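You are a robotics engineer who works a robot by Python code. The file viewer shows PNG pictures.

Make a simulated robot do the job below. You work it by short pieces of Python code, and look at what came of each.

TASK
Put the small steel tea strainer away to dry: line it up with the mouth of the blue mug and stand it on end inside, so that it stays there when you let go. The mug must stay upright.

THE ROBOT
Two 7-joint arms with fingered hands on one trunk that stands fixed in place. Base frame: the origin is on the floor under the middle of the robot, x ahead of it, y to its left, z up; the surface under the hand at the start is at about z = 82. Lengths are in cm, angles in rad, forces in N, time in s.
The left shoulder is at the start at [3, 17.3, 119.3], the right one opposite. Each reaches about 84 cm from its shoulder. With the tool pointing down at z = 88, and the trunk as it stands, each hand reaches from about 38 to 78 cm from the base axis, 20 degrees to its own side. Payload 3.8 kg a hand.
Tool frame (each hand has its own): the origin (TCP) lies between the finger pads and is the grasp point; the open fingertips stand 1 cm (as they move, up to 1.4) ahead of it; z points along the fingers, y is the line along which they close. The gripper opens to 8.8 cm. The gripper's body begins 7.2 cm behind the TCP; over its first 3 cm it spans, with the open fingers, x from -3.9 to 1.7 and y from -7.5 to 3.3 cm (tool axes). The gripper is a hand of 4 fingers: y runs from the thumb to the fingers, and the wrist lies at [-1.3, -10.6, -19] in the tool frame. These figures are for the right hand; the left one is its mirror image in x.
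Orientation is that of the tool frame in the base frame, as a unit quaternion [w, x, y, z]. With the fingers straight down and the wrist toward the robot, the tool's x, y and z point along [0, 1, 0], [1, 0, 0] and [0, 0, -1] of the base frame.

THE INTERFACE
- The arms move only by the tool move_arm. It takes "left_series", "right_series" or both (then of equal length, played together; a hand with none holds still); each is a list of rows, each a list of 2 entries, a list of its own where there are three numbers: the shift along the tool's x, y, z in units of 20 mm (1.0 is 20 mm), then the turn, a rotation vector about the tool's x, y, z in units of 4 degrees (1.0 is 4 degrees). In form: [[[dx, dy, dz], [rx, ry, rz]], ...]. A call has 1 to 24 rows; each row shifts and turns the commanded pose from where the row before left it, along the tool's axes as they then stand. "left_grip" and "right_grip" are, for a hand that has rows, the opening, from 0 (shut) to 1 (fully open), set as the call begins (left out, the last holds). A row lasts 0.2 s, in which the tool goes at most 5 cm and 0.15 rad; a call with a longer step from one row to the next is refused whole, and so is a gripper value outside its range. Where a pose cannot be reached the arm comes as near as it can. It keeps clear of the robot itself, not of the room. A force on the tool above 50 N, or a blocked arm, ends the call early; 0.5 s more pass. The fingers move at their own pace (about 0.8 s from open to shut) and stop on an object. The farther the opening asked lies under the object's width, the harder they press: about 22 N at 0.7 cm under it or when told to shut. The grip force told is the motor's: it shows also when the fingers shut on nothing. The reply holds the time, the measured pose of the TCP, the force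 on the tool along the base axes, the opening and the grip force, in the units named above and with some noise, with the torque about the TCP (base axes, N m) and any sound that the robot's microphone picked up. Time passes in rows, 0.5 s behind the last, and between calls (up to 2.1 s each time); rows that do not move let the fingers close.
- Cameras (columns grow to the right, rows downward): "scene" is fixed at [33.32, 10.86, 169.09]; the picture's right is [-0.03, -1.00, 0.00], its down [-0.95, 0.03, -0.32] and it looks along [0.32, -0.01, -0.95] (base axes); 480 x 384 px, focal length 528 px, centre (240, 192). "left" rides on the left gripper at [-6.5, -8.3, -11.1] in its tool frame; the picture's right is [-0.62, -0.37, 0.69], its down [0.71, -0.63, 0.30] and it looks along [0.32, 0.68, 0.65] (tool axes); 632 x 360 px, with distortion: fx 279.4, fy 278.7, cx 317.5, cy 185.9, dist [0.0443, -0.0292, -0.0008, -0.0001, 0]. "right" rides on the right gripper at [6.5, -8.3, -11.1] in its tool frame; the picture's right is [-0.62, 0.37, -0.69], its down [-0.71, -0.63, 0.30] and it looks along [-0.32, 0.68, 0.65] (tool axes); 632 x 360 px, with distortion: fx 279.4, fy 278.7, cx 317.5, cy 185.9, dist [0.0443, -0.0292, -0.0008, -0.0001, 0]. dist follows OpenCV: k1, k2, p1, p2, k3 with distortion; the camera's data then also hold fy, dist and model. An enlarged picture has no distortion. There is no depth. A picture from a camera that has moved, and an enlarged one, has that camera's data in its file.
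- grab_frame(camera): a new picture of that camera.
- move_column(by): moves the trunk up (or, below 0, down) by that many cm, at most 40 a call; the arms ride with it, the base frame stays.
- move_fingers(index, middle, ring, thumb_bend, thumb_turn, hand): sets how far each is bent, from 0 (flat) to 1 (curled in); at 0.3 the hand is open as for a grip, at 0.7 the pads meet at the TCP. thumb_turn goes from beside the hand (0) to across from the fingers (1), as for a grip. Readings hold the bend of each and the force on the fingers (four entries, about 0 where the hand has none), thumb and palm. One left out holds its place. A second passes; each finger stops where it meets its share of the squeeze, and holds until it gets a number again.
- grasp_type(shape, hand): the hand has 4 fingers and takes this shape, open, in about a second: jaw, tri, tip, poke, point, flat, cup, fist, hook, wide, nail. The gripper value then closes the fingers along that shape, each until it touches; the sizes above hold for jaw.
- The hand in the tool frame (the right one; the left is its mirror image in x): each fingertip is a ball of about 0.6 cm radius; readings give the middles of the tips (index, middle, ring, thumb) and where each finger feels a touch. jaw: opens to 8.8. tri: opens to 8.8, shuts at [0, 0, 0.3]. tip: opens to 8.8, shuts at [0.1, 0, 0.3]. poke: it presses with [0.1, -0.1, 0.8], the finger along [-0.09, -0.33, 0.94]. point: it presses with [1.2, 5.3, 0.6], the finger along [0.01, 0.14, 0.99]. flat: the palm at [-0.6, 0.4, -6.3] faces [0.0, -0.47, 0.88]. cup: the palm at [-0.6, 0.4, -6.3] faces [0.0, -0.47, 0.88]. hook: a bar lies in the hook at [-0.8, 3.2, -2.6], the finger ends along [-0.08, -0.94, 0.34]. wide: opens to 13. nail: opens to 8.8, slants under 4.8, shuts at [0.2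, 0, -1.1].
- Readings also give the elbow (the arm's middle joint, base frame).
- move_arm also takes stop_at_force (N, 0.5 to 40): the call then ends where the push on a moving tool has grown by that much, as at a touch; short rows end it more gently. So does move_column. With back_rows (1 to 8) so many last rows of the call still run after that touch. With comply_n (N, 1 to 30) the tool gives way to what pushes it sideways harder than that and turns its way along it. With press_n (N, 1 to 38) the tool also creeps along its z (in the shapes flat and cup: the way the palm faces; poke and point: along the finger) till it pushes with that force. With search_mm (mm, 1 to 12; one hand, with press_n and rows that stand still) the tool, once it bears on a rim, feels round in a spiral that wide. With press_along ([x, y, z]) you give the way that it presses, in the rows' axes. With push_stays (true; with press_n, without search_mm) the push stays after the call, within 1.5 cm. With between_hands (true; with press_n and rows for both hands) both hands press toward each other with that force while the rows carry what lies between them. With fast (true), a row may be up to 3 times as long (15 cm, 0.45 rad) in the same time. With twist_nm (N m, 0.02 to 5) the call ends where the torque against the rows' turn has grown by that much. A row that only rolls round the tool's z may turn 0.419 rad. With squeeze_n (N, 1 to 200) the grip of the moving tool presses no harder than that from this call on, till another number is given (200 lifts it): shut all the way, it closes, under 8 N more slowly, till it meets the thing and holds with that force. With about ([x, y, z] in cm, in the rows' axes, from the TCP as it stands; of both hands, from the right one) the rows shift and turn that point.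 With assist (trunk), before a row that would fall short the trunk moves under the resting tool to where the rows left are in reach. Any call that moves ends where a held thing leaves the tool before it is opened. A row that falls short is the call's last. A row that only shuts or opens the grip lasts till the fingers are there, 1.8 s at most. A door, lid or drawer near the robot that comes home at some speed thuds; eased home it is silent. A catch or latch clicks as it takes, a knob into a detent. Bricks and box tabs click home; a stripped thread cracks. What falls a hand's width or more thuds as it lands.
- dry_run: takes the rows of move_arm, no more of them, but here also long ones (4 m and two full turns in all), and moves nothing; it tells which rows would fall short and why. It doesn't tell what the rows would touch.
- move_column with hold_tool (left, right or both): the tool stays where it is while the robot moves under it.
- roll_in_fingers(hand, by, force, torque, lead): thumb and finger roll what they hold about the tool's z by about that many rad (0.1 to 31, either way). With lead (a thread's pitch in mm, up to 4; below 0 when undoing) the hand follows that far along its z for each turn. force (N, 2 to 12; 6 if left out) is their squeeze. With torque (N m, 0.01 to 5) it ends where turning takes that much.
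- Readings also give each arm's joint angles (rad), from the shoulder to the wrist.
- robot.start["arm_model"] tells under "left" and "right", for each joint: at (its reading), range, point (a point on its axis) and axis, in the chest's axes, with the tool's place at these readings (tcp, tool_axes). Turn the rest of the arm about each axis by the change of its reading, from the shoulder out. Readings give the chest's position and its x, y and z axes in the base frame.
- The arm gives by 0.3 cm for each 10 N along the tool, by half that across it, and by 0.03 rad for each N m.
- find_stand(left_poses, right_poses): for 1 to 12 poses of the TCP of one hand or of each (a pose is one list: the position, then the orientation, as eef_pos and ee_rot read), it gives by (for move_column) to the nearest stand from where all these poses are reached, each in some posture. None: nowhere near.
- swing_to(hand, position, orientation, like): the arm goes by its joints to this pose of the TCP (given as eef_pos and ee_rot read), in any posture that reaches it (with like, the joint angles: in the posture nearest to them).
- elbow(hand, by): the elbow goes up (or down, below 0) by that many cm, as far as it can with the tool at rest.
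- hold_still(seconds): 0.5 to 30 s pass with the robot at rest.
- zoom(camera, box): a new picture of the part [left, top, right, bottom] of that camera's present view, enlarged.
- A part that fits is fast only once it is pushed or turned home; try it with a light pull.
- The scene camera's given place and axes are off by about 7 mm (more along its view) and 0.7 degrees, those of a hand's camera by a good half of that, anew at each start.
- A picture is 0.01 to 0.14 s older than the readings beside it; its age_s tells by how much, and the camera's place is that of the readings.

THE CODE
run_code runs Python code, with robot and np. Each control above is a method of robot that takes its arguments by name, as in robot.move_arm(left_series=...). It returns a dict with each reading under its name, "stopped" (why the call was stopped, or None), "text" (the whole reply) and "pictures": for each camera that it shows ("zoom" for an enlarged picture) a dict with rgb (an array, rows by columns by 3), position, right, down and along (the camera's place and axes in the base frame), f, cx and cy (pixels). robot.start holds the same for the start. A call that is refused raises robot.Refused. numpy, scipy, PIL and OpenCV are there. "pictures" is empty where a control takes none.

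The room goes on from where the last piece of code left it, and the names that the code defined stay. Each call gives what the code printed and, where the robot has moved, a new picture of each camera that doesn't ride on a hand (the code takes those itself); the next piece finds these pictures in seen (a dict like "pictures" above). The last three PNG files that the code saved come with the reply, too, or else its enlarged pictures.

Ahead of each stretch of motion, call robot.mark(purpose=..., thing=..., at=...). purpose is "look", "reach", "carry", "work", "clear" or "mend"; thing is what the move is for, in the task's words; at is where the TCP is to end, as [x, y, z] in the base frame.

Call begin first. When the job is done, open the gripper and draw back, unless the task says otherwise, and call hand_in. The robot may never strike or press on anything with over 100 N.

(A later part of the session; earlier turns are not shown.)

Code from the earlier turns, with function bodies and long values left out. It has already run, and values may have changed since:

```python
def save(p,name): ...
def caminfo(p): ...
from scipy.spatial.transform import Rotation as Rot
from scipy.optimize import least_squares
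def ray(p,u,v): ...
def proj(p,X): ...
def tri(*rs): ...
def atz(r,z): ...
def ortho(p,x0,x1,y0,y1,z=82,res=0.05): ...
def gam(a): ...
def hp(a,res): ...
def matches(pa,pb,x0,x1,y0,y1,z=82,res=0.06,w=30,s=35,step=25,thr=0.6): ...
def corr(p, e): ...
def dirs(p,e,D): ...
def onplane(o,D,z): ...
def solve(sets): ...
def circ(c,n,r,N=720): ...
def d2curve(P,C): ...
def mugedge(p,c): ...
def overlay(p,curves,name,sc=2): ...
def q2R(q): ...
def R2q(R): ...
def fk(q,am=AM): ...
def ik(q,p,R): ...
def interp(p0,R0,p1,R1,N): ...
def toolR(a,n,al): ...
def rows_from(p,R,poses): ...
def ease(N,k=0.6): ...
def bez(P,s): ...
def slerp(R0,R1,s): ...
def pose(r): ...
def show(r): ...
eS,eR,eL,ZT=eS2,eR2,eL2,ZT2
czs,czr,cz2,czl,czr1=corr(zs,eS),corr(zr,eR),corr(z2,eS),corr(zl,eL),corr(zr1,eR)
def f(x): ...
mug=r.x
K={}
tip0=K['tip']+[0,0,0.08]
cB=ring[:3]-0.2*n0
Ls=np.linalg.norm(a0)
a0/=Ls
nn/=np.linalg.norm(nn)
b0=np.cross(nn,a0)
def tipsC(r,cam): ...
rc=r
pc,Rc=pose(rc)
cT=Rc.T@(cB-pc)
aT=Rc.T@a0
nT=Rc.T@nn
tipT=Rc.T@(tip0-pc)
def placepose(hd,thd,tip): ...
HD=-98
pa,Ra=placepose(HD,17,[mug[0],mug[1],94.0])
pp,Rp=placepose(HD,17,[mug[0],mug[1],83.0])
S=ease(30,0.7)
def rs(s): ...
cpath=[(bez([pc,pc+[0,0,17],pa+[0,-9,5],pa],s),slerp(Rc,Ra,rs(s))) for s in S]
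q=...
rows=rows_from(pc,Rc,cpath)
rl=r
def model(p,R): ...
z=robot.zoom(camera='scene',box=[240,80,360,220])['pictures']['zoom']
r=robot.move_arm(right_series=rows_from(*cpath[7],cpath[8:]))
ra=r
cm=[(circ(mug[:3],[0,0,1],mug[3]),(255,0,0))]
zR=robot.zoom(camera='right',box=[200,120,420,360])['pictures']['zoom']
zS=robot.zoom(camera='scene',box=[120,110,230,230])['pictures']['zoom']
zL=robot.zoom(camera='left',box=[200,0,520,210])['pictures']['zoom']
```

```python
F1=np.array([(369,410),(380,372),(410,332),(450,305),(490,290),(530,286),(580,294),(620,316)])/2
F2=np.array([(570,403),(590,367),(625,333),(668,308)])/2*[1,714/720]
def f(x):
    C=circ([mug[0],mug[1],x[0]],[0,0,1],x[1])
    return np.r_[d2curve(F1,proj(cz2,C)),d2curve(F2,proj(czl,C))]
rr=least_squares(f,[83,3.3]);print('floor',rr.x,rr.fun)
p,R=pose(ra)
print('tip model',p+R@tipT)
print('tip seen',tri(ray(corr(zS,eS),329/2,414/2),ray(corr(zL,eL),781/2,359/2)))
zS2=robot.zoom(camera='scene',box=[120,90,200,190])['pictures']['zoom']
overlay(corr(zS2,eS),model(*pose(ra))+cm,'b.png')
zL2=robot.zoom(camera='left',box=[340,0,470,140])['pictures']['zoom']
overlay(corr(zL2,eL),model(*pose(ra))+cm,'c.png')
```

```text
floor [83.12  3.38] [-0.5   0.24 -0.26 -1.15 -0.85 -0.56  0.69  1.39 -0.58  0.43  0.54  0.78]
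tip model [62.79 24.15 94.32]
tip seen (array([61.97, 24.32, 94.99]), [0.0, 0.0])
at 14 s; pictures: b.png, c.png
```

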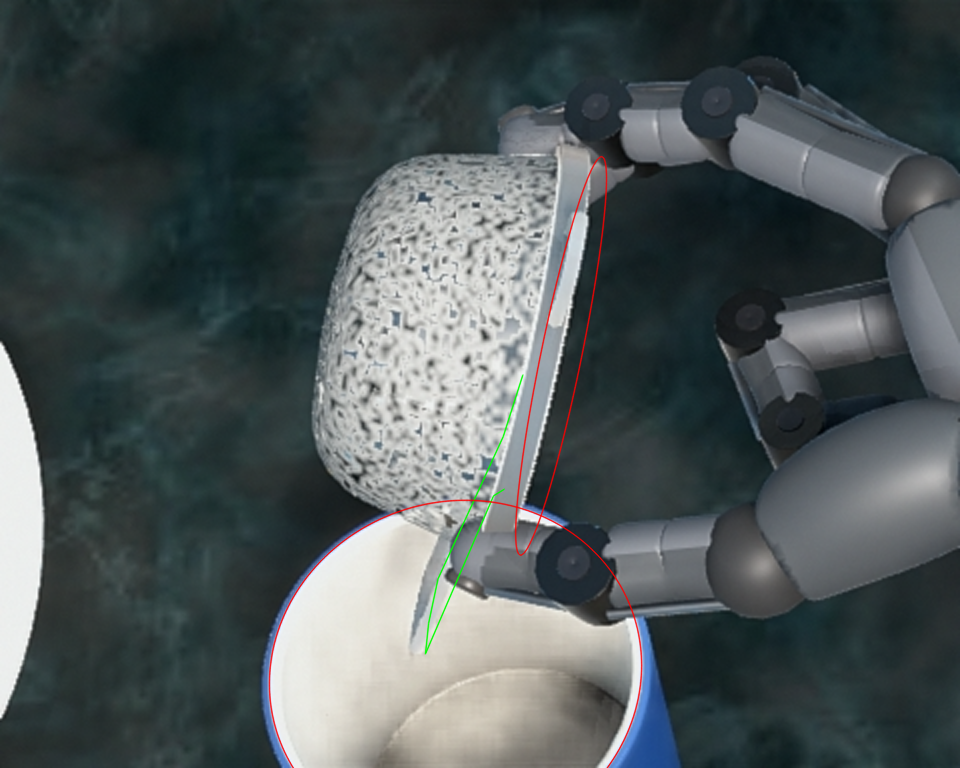

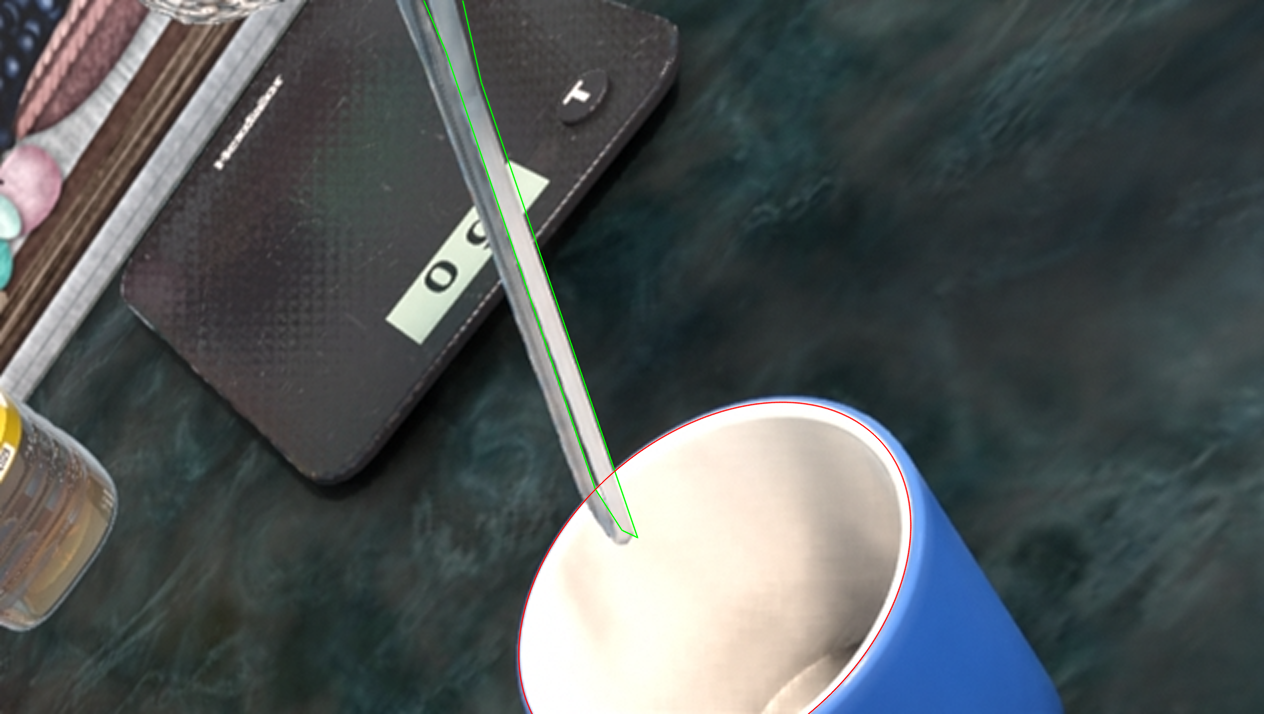

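```python
rr=robot.grab_frame(camera='right')
p,R=pose(ra)
tipgoal=np.array([62.58,23.45,83.15])
pp,Rp=placepose(HD,18,tipgoal)
p1=pp+[0,0.1,1.1]
path=[(p+(p1-p)*s,slerp(R,Rp,s)) for s in ease(10,0.9)]
print(robot.dry_run(right_series=rows_from(p,R,path))['text'])
robot.mark(purpose='carry',thing='small steel tea strainer',at=[float(v) for v in pp])
r=robot.move_arm(right_series=rows_from(p,R,path))
show(r);rd=r
p,R=pose(r);print('tip model',p+R@tipT,'want',p1,np.degrees(Rot.from_matrix(Rp.T@R).as_rotvec()))
def views(r,mod=True):
    m=(model(*pose(r))+cm) if mod else []
    zR=robot.zoom(camera='right',box=[200,120,420,360])['pictures']['zoom'];overlay(corr(zR,eR),m,'a.png')
    zS=robot.zoom(camera='scene',box=[120,125,220,230])['pictures']['zoom'];overlay(corr(zS,eS),m,'b.png')
    zL=robot.zoom(camera='left',box=[330,10,520,190])['pictures']['zoom'];overlay(corr(zL,eL),m,'c.png')
    return zR,zS,zL
vd=views(r)
```

```text
every row is in reach
right fingertips at the last pose, as now bent (base frame): [[65.3, 19.3, 98.5], [65.4, 19.0, 97.1], [60.7, 13.7, 96.8], [58.3, 20.1, 97.8]]
stopped None
t 16.7
right_eef_pos [61.84, 19.32, 97.81]
right_ee_rot [-0.421, 0.58, 0.505, 0.481]
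right_ft_force [0.2, 0.9, -0.2]
right_torque [0.01, 0.0, 0.01]
right_finger_gap 5.86
right_gripper_force 7.0
right_shape tri
right_bend [0.44, 0.43, 1.0, 0.44, 0.99]
right_finger forces [3.7, 2.8, 0.0, 0.0, 6.3, 0.0]
right_fingertips [[0.64, 3.54, 0.28], [-0.77, 3.61, 0.28], [-2.09, -0.26, -5.48], [0.02, -3.57, 0.24]]
right_touch [[0.72, 3.11, 0.33], [-0.82, 3.23, 0.32], None, [-0.05, -3.21, 0.14]]
right_joint angles [-0.028, 1.457, 0.335, 1.325, 2.468, 0.698, -1.995]
right_elbow [35.37, -15.66, 120.26]
right joints allow a turn about the tool's z of [1.745, -1.047]
chest position [0.1, 0.01, 119.26]
tip model [62.42 23.43 84.19] want [61.92 19.4  97.85] [ 0.16 -0.22  0.24]
at 17 s; pictures: scene, a.png, b.png, c.png
```

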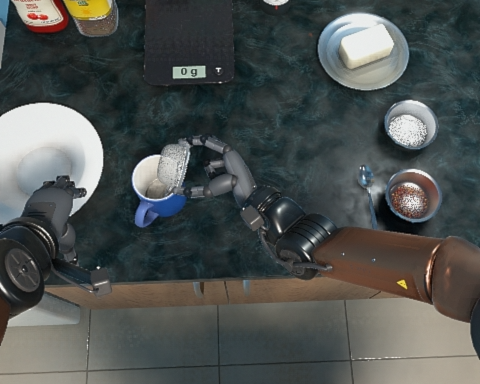

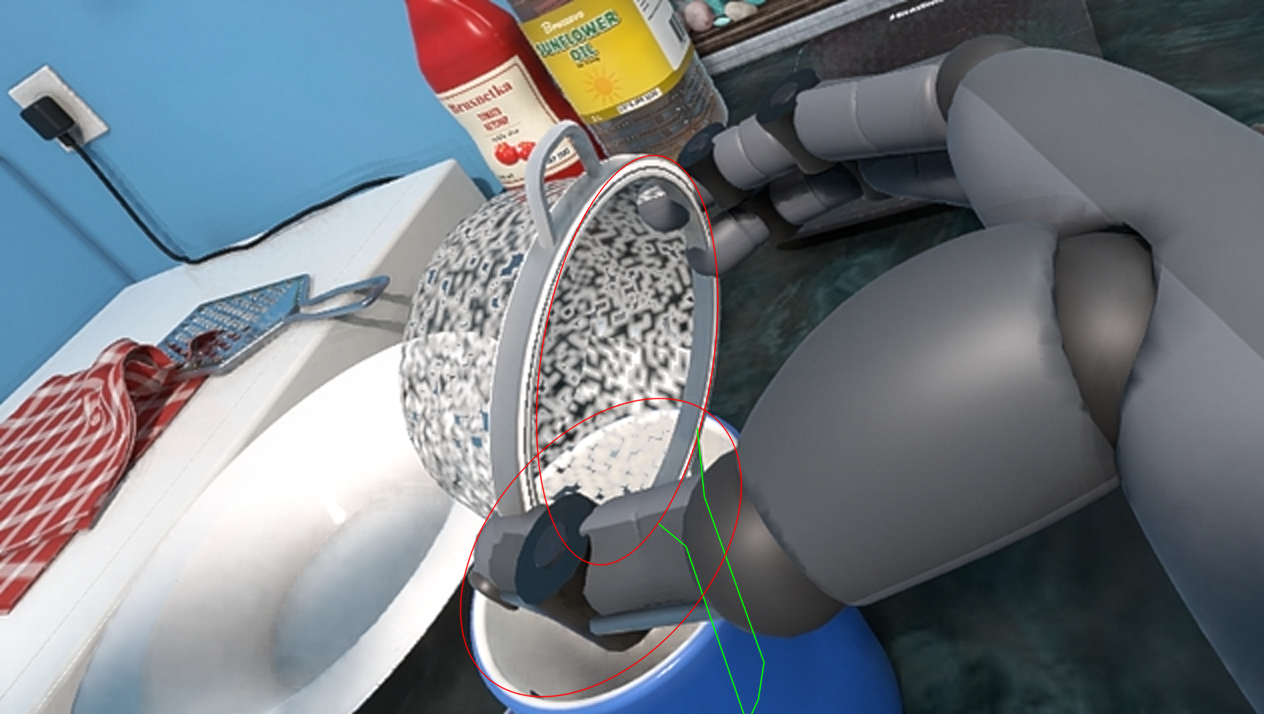

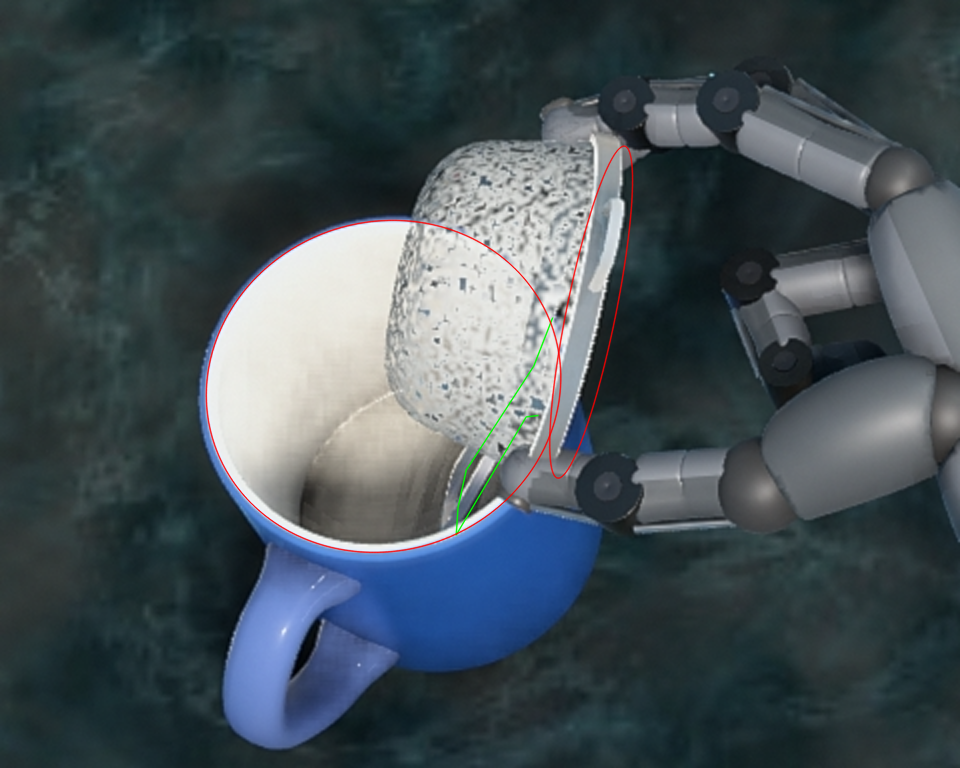

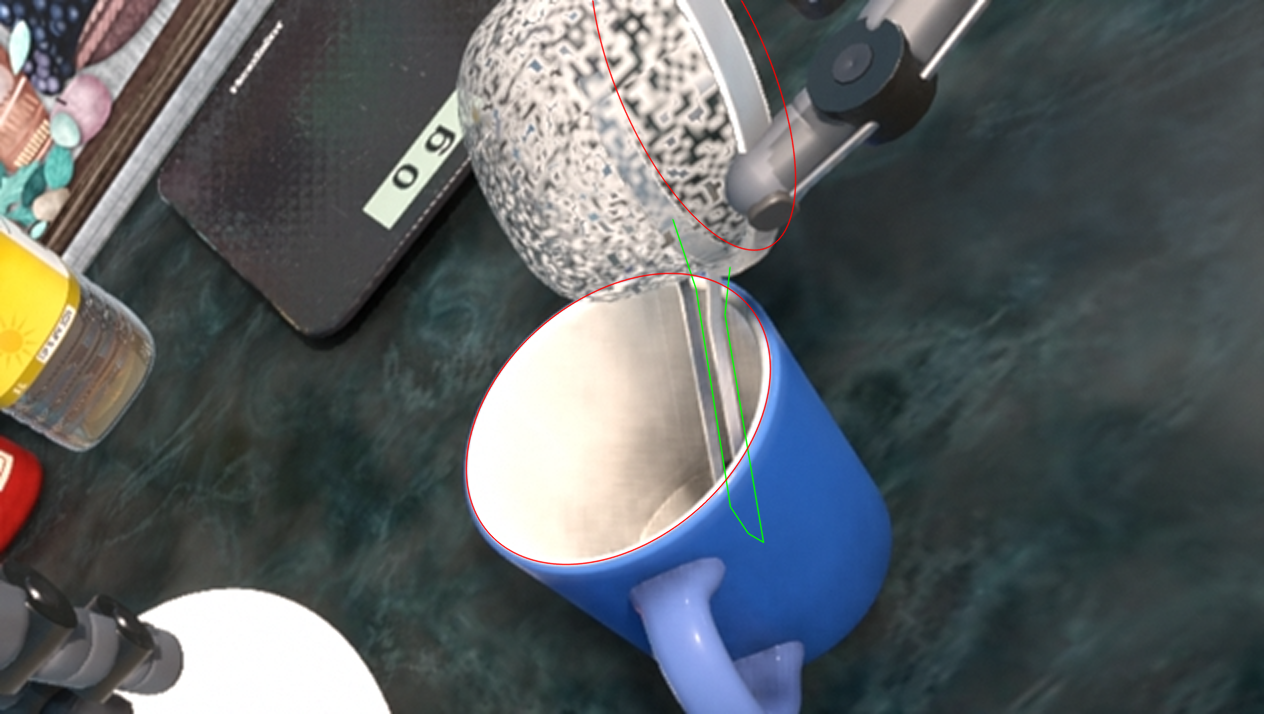

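```python
p,R=pose(rd)
dz=np.cumsum([0.25,0.25,0.2]+[0.1]*13)
path=[(p+np.array([0.15,-0.05,0])*min(1,d/0.7)-[0,0,d],R) for d in dz]
robot.mark(purpose='carry',thing='small steel tea strainer',at=[float(v) for v in pp])
r=robot.move_arm(right_series=rows_from(p,R,path),stop_at_force=1.5)
show(r);re_=r
p,R=pose(r);print('tip model',p+R@tipT)
ve=views(r)
```

```text
stopped stopped in row 13 (right hand): the force on the tool changed by as much as was asked; the commanded pose now lies on the row's line, as far along as the tool got
t 19.9
right_eef_pos [61.99, 19.28, 96.29]
right_ee_rot [-0.421, 0.58, 0.505, 0.481]
right_ft_force [-0.5, -0.7, 0.3]
right_torque [0.03, 0.04, -0.03]
right_finger_gap 5.83
right_gripper_force 6.5
right_shape tri
right_bend [0.44, 0.43, 1.0, 0.44, 0.99]
right_finger forces [3.7, 2.9, 0.1, 0.1, 6.6, 0.0]
right_fingertips [[0.78, 3.46, 0.3], [-0.77, 3.61, 0.28], [-2.09, -0.26, -5.48], [0.02, -3.57, 0.24]]
right_touch [[0.65, 3.08, 0.33], [-0.82, 3.25, 0.31], None, [0.01, -3.17, 0.1]]
right_joint angles [-0.024, 1.497, 0.326, 1.283, 2.44, 0.702, -1.976]
right_elbow [35.16, -15.19, 118.92]
right joints allow a turn about the tool's z of [1.745, -1.047]
chest position [0.09, 0.01, 119.26]
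tip model [62.57 23.39 82.67]
at 20 s; pictures: scene, a.png, b.png, c.png
```

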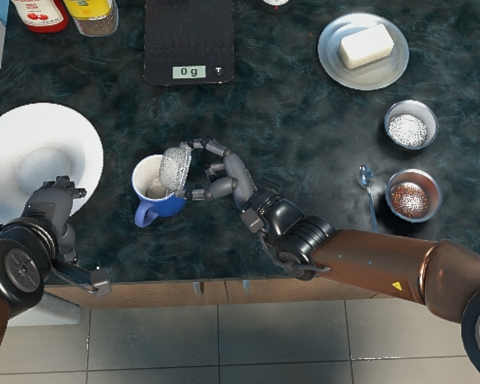

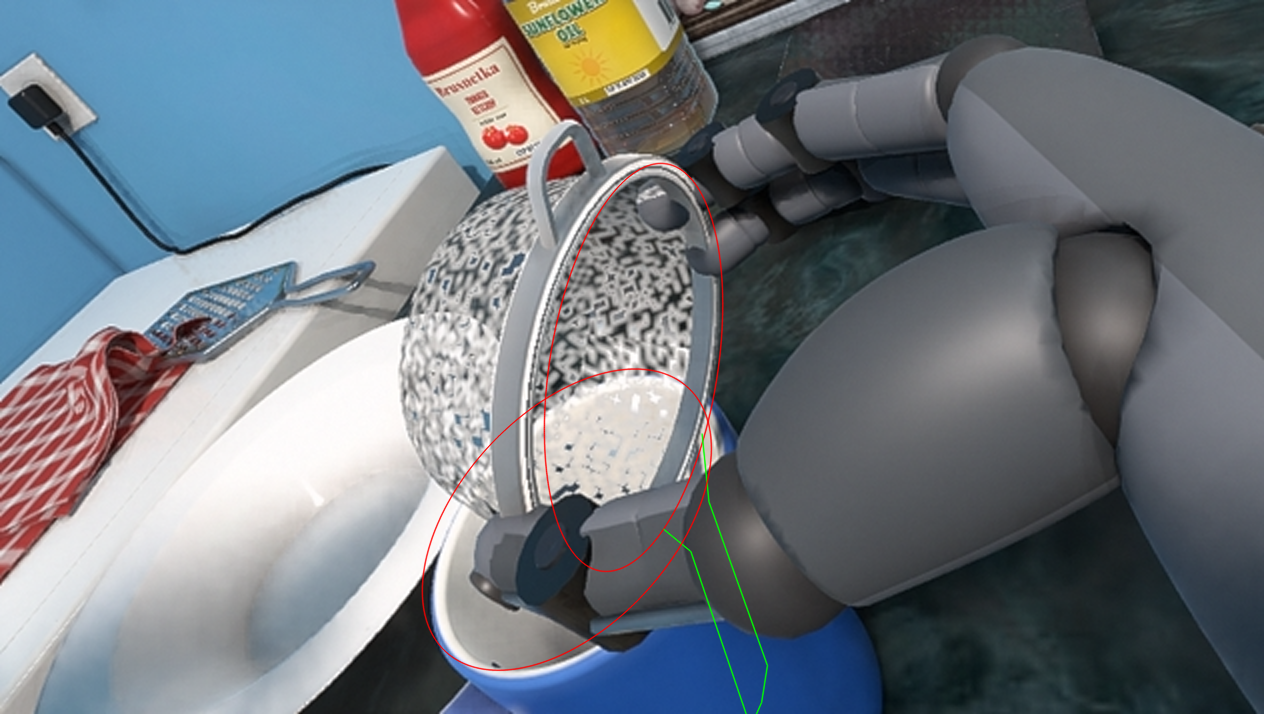

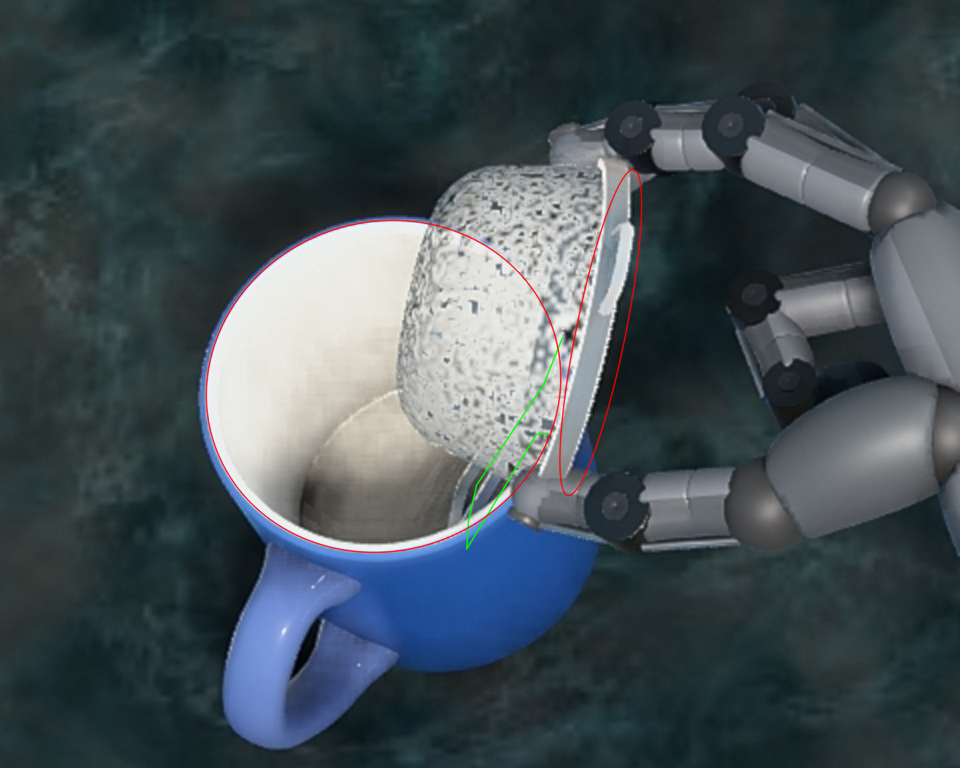

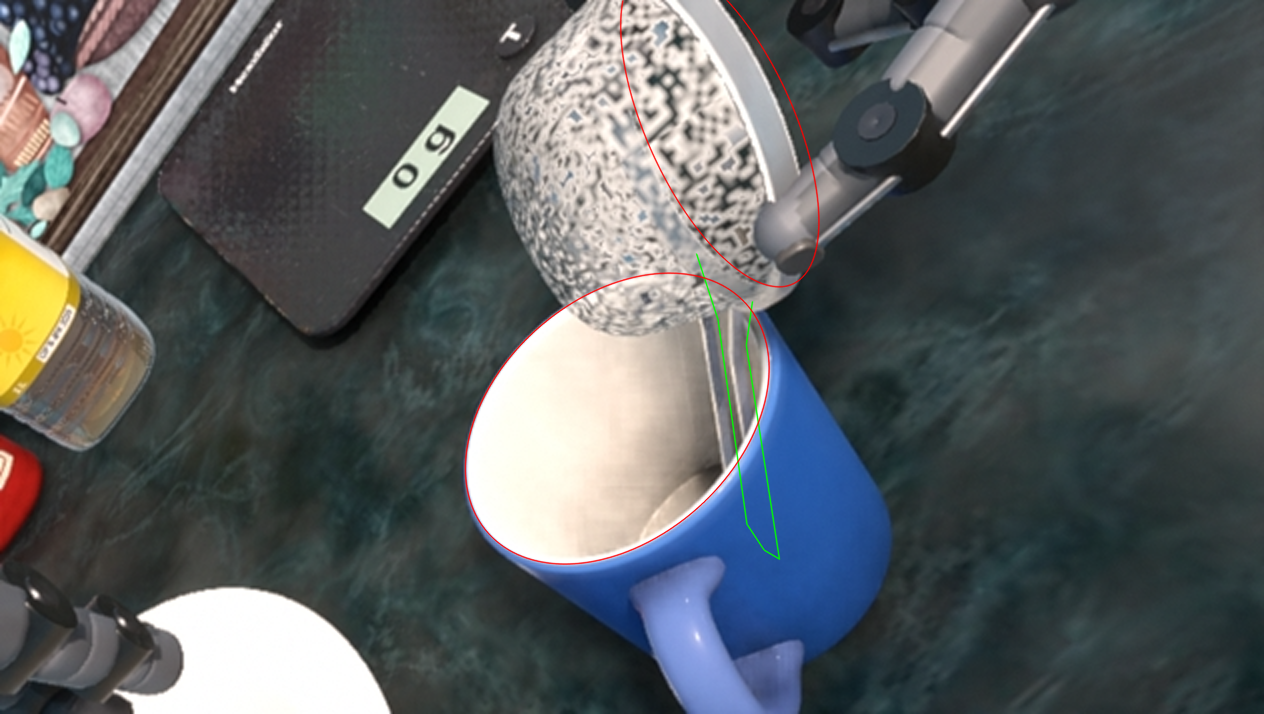

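```python
p,R=pose(re_)
pclear=p-9*R[:,2]+[0,0,2]
robot.mark(purpose='clear',thing='small steel tea strainer',at=[float(v) for v in pclear])
r=robot.move_arm(right_series=[[[0,0,0],[0,0,0]]]*3,right_grip=1.0)
show(r);ro=r
print(r['text'][-300:])
vo=views(r)
```

```text
stopped None
t 21.4
right_eef_pos [62.02, 19.29, 96.29]
right_ee_rot [-0.421, 0.58, 0.505, 0.481]
right_ft_force [-0.8, -1.1, 1.8]
right_mean force [0.36, -0.09, 0.03]
right_torque [0.02, 0.04, 0.02]
right_finger_gap 8.8
right_gripper_force 0.0
right_shape tri
right_bend [0.29, 0.3, 0.95, 0.3, 0.97]
right_finger forces [0.0, 0.0, 0.0, 0.0, 0.1, 0.0]
right_fingertips [[0.78, 4.99, 0.22], [-0.67, 4.97, 0.39], [-2.14, -0.63, -4.73], [-0.06, -5.08, 0.04]]
right_joint angles [-0.024, 1.497, 0.326, 1.283, 2.44, 0.702, -1.976]
right_elbow [35.16, -15.19, 118.92]
right joints allow a turn about the tool's z of [1.745, -1.047]
chest position [0.1, 0.01, 119.26]
.497, 0.326, 1.283, 2.44, 0.702, -1.976]
right_elbow: [35.16, -15.19, 118.92]
right joints allow a turn about the tool's z of: [1.745, -1.047]
trunk travel left (down, up): [-20.0, 39.0]
chest position: [0.1, 0.01, 119.26]
chest axes: [[1.0, 0.0, -0.0003], [0.0, 1.0, -0.0001], [0.0003, 0.0001, 1.0]]
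at 21 s; pictures: scene, a.png, b.png, c.png
```

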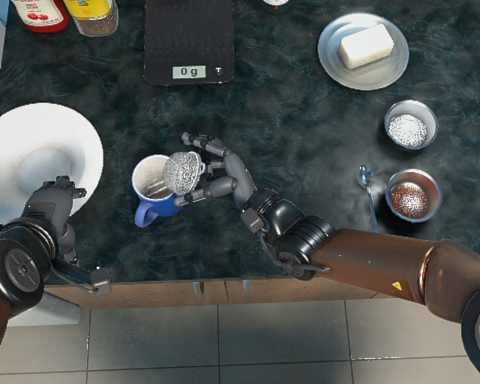

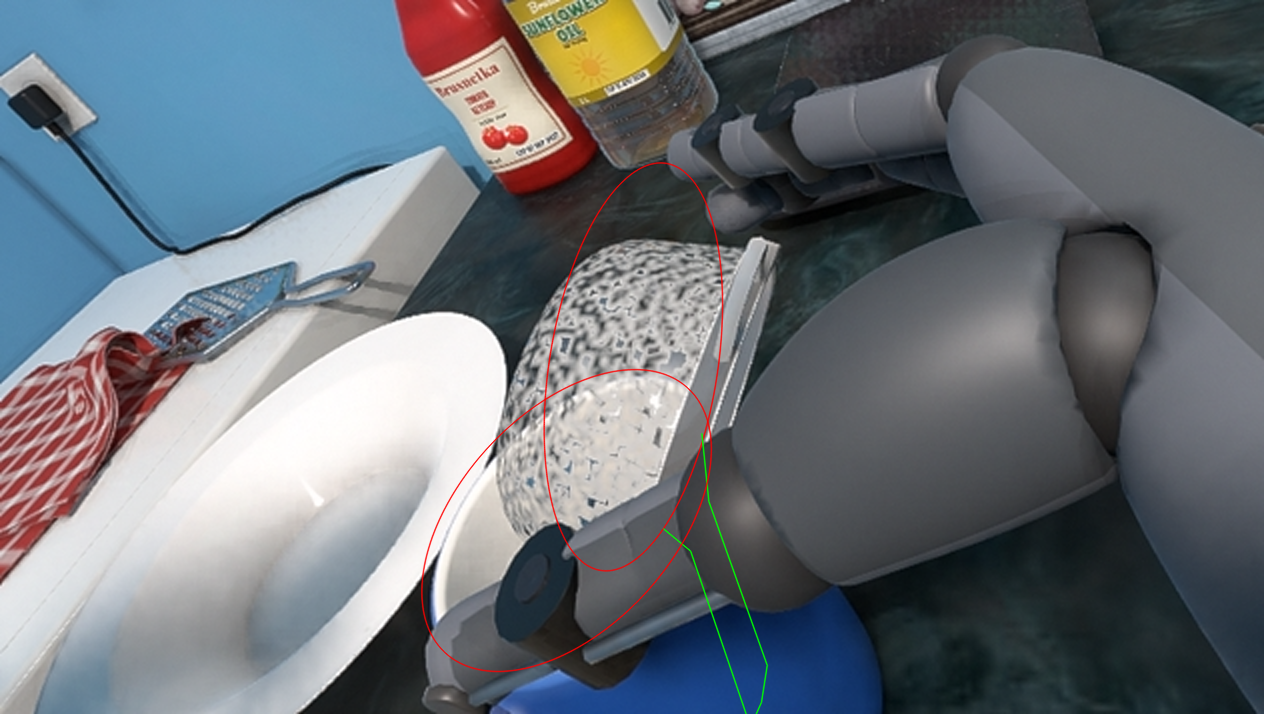

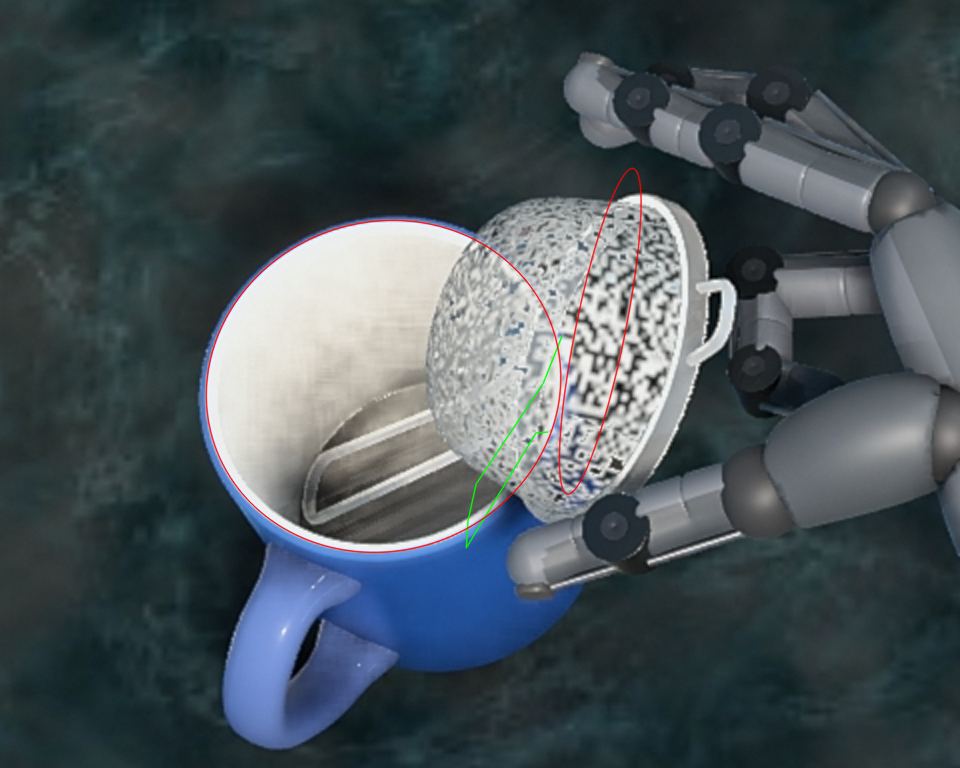

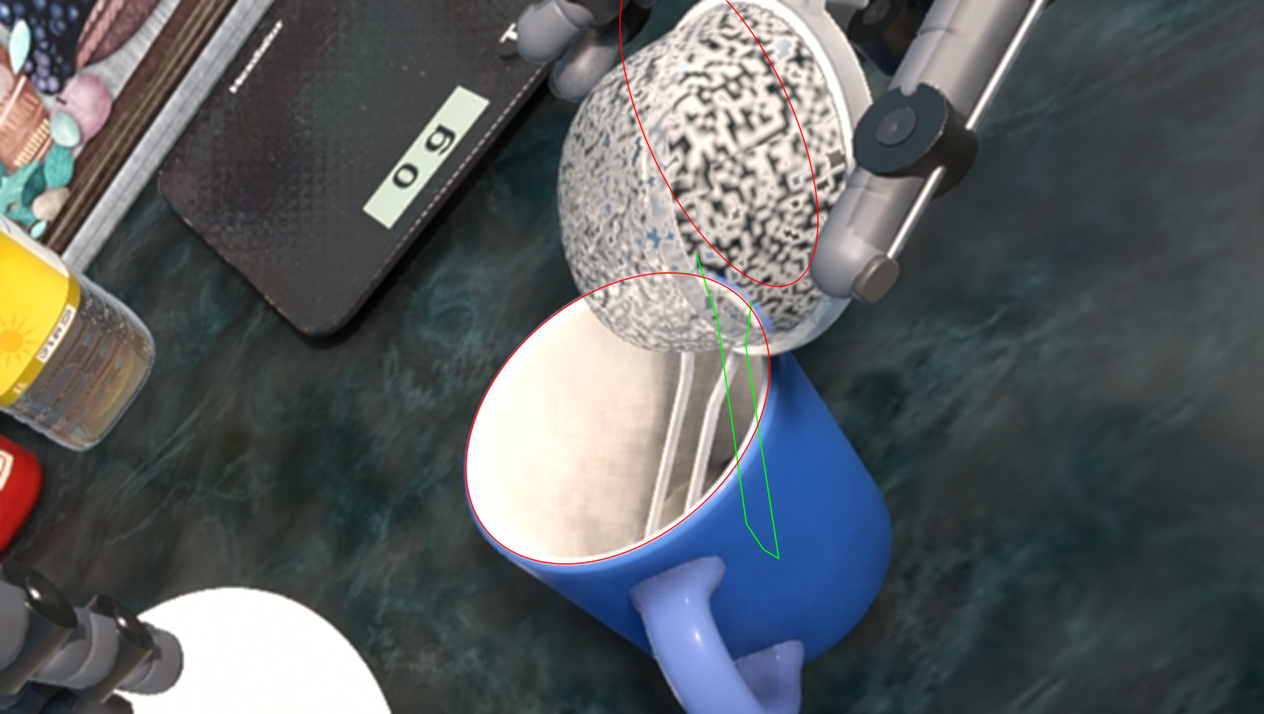

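```python
zR,zS,zL=vo
cS,cL,cR=corr(zS,eS),corr(zL,eL),corr(zR,eR)
# strainer model in its own frame (a,b,n) about the band centre
B0=np.stack([a0,b0,nn],1)
loc={k:B0.T@(v-cB) for k,v in K.items()};print(loc)
def wires():
    kl=(loc['kinkL']+loc['kinkR']*[1,-1,1])/2;kl[2]=0
    return [np.array([[3.6,s*1.1,0],[kl[0],s*0.58,0],[13.6,s*0.78,0],[14.05,s*0.5,0],[14.14,0,0]]) for s in(1,-1)]
def dens(W): return np.vstack([np.linspace(a,b,30,endpoint=False) for a,b in zip(W[:-1],W[1:])]+[W[-1:]])
Wl=np.vstack([dens(wires()[0]),dens(wires()[1])[::-1][1:]])
hS=np.array([(425,416),(380,436),(330,457),(312,485),(316,518),(380,492),(450,459)])/2
hL=np.array([(687,360),(686,385),(668,460),(650,533),(735,358),(713,402),(703,450),(692,502)])/2
def f(x):
    Rm=Rot.from_rotvec(x[3:]).as_matrix()@Rs;T=lambda L: x[:3]+np.atleast_2d(L)@Rm.T
    hk=np.array([loc['hook'][0],0,loc['hook'][2]])
    return np.r_[d2curve(hS,proj(cS,T(Wl))),d2curve(hL,proj(cL,T(Wl))),(proj(cS,T(hk))[0]-np.array([727,316])/2),0.3*(proj(cR,T(hk))[0]-np.array([731,305])/2)]
th=np.radians(36);h=np.array([np.cos(np.radians(-100)),np.sin(np.radians(-100)),0]);up=np.array([0,0,1.])
a=-np.sin(th)*h-np.cos(th)*up;n=np.cos(th)*h-np.sin(th)*up;Rs=np.stack([a,np.cross(n,a),n],1)
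rr=least_squares(f,np.r_[mug[:2]+5*h[:2],94.5,0,0,0]);Rm=Rot.from_rotvec(rr.x[3:]).as_matrix()@Rs
print(rr.fun,'centre',rr.x[:3],'tip',rr.x[:3]+14.14*Rm[:,0],'tilt',np.degrees(np.arccos(-Rm[2,0])),Rm)
cur=[(rr.x[:3]+Wl@Rm.T,(0,255,0)),(circ(rr.x[:3]+0.2*Rm[:,2],Rm[:,2],3.4),(255,0,0))]
zS_=robot.zoom(camera='scene',box=[120,125,220,230])['pictures']['zoom'];overlay(corr(zS_,eS),cur,'b.png')
zL_=robot.zoom(camera='left',box=[330,10,520,190])['pictures']['zoom'];overlay(corr(zL_,eL),cur,'c.png')
```

```text
{'tip': array([14.16,  0.  , -0.08]), 'kinkL': array([5.15, 0.44, 0.34]), 'kinkR': array([ 5.39, -0.66,  0.09]), 'hook': array([-4.94, -0.18,  0.39]), 'hookL': array([-3.52,  0.76,  0.12]), 'hookR': array([-3.54, -0.81,  0.13]), 'hole': array([ 1.55,  0.03, -3.11])}
[ 0.63 -0.1  -0.34  1.4  -0.02  1.02  1.34 -1.55 -1.07 -0.05  1.17 -3.79
 -1.    0.07 -0.23  1.78  1.72  0.08 -7.11] centre [61.89 19.18 94.45] tip [63.41 27.07 82.81] tilt 34.65087309185702 [[ 0.11  0.99 -0.1 ]
 [ 0.56 -0.14 -0.82]
 [-0.82  0.03 -0.57]]
at 21 s; pictures: b.png, c.png
```

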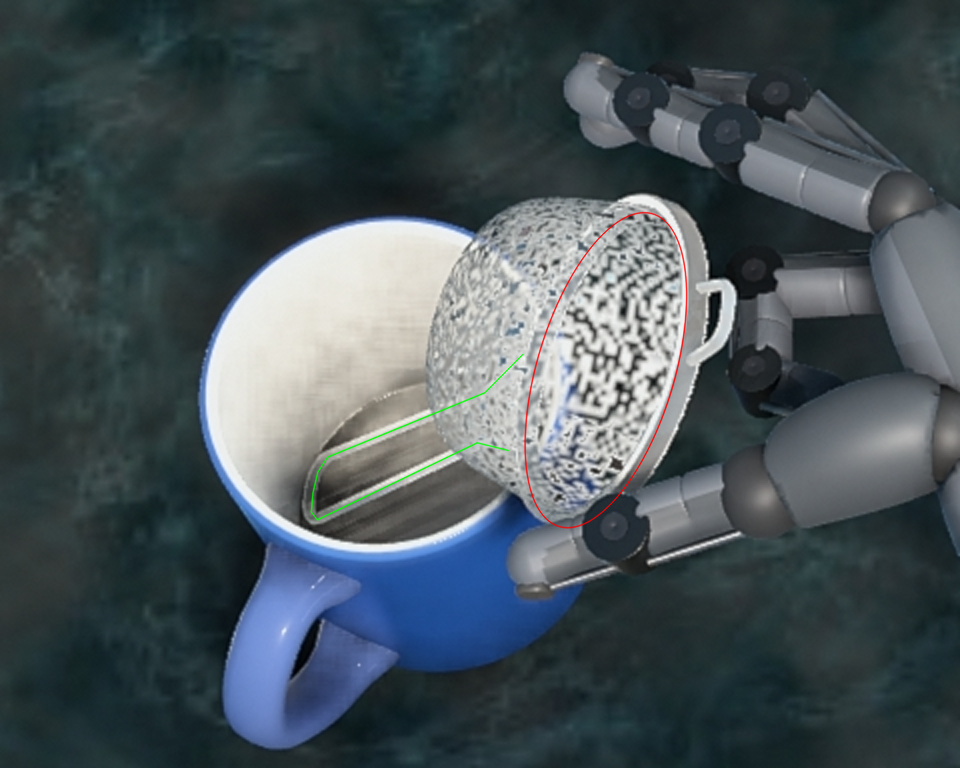

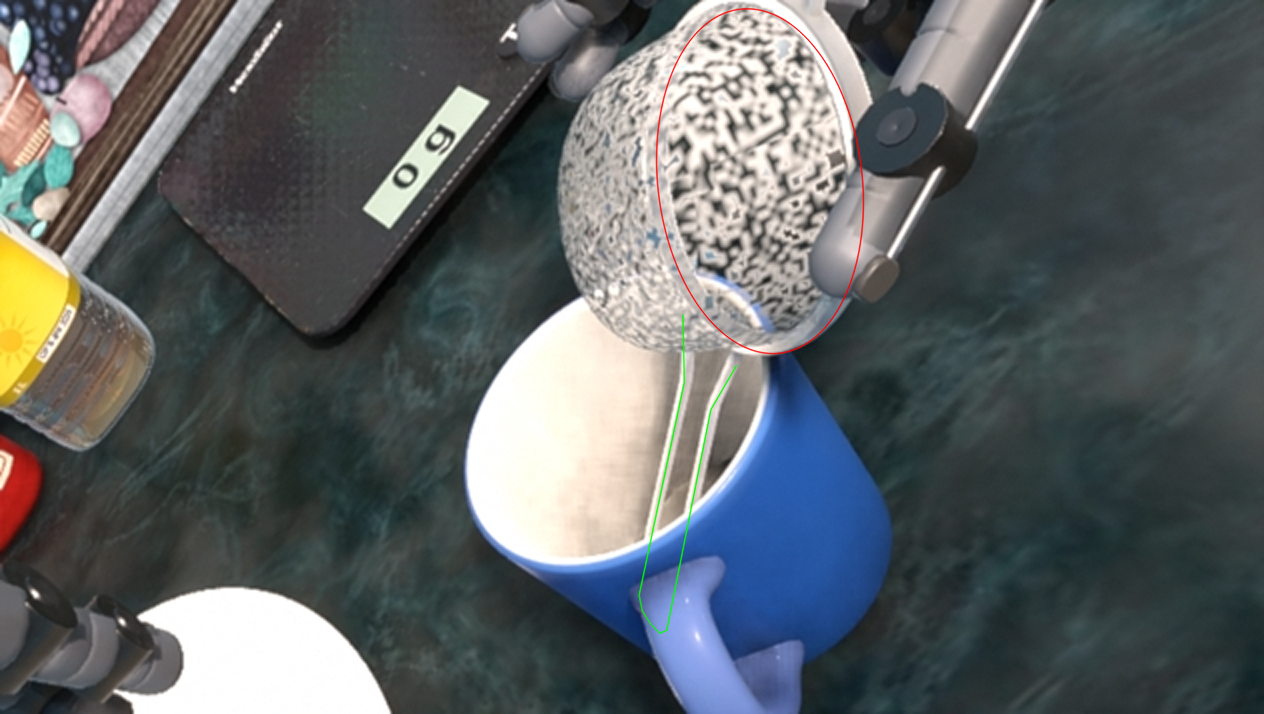

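```python
p,R=pose(ro)
pclear=p-11*R[:,2]+[0,0,4]
path=[(bez([p,p-7*R[:,2],pclear],s),R) for s in ease(9,0.9)]
rows=rows_from(p,R,path)
d=robot.dry_run(right_series=rows)['text'];print(d)
assert d.startswith('every row')
robot.mark(purpose='clear',thing='small steel tea strainer',at=[float(v) for v in pclear])
r=robot.move_arm(right_series=rows)
show(r)
r=robot.hold_still(seconds=2)
zS_=robot.zoom(camera='scene',box=[120,125,220,230])['pictures']['zoom'];overlay(corr(zS_,eS),cur+cm,'b.png')
zL_=robot.zoom(camera='left',box=[330,0,520,190])['pictures']['zoom'];overlay(corr(zL_,eL),cur+cm,'c.png')
save(robot.grab_frame(camera='right')['pictures']['right'],'a.png')
```

```text
every row is in reach
right fingertips at the last pose, as now bent (base frame): [[65.5, 8.3, 103.1], [65.5, 8.1, 101.6], [59.2, 3.7, 101.1], [55.5, 9.4, 102.3]]
stopped None
t 23.7
right_eef_pos [60.45, 8.7, 102.2]
right_ee_rot [-0.421, 0.58, 0.505, 0.481]
right_ft_force [-0.6, 0.0, 1.0]
right_torque [-0.03, 0.03, -0.02]
right_finger_gap 8.8
right_gripper_force 0.1
right_shape tri
right_bend [0.29, 0.3, 0.95, 0.3, 0.97]
right_finger forces [0.1, 0.0, 0.0, 0.0, 0.0, 0.1]
right_fingertips [[0.78, 4.99, 0.22], [-0.67, 4.97, 0.39], [-2.14, -0.63, -4.73], [-0.06, -5.08, 0.04]]
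right_joint angles [0.168, 1.194, 0.318, 1.634, 2.316, 0.745, -1.911]
right_elbow [33.99, -24.61, 126.1]
right joints allow a turn about the tool's z of [2.269, -1.571]
chest position [0.1, 0.02, 119.44]
at 26 s; pictures: scene, b.png, c.png, a.png
```

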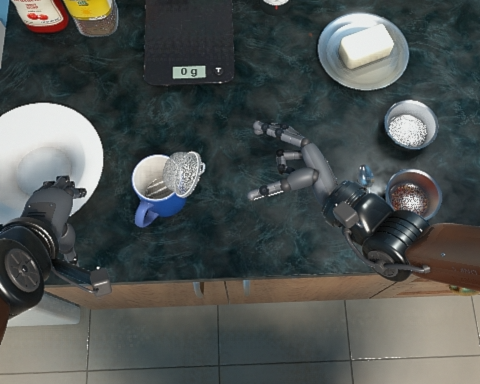

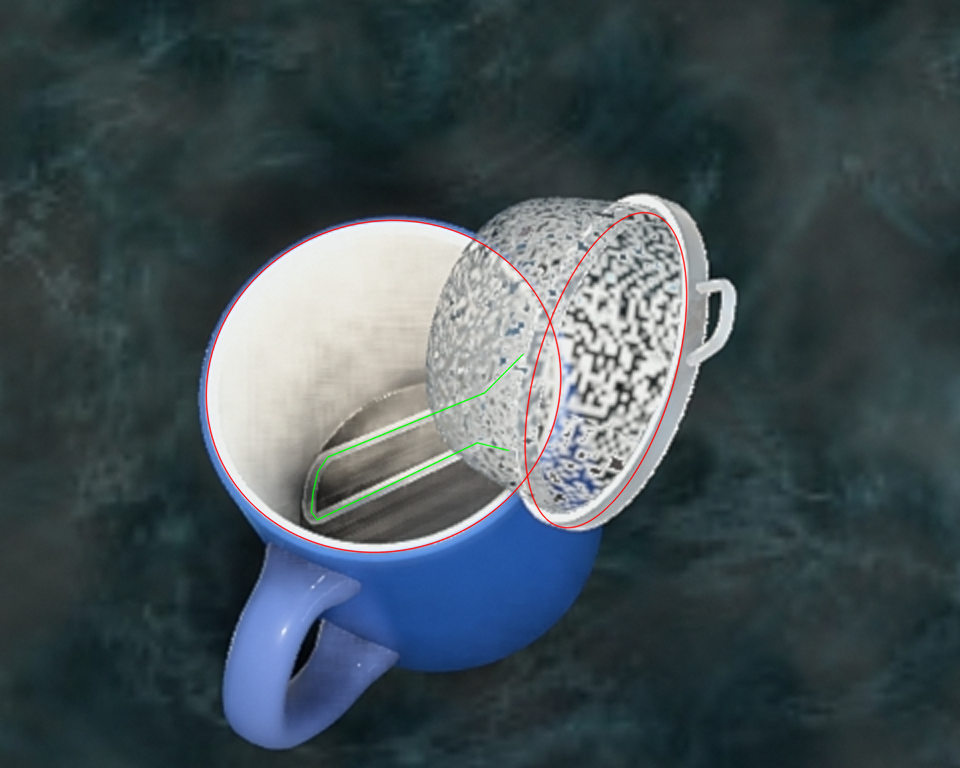

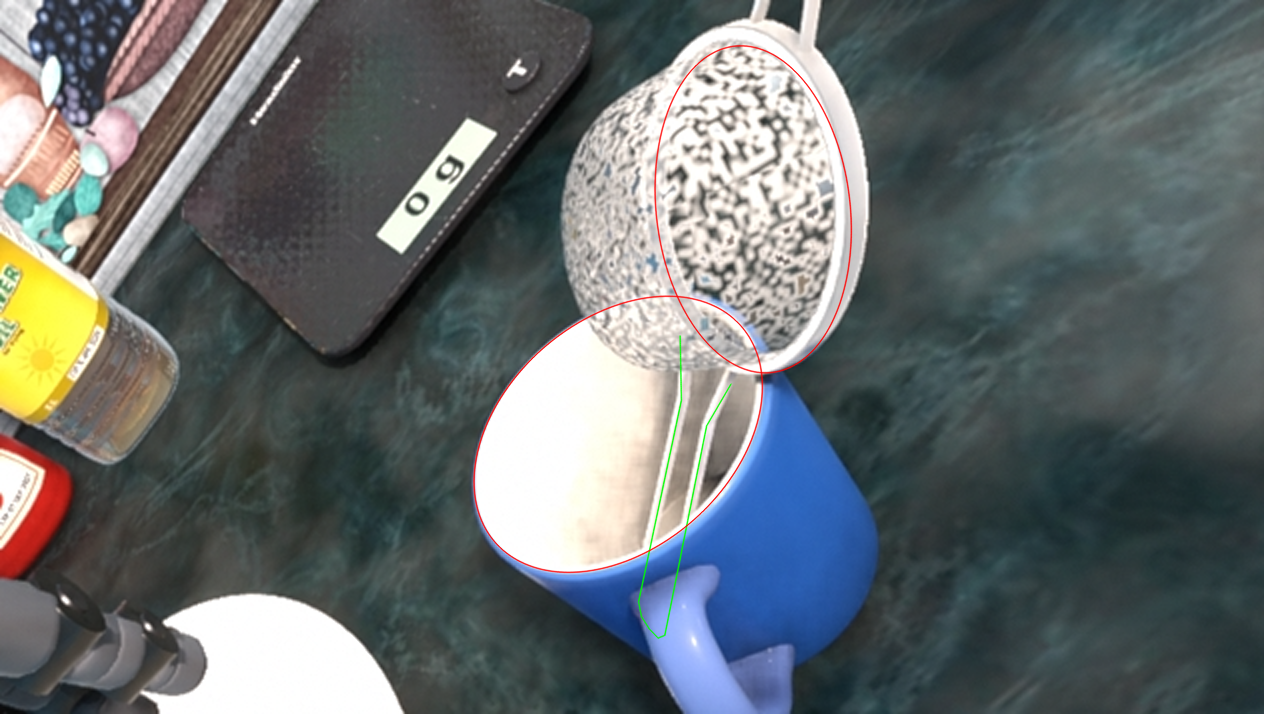

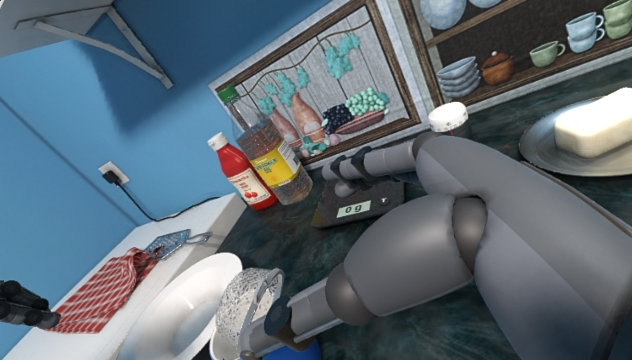

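Request:
hand_in()

```text
Handed in.
```

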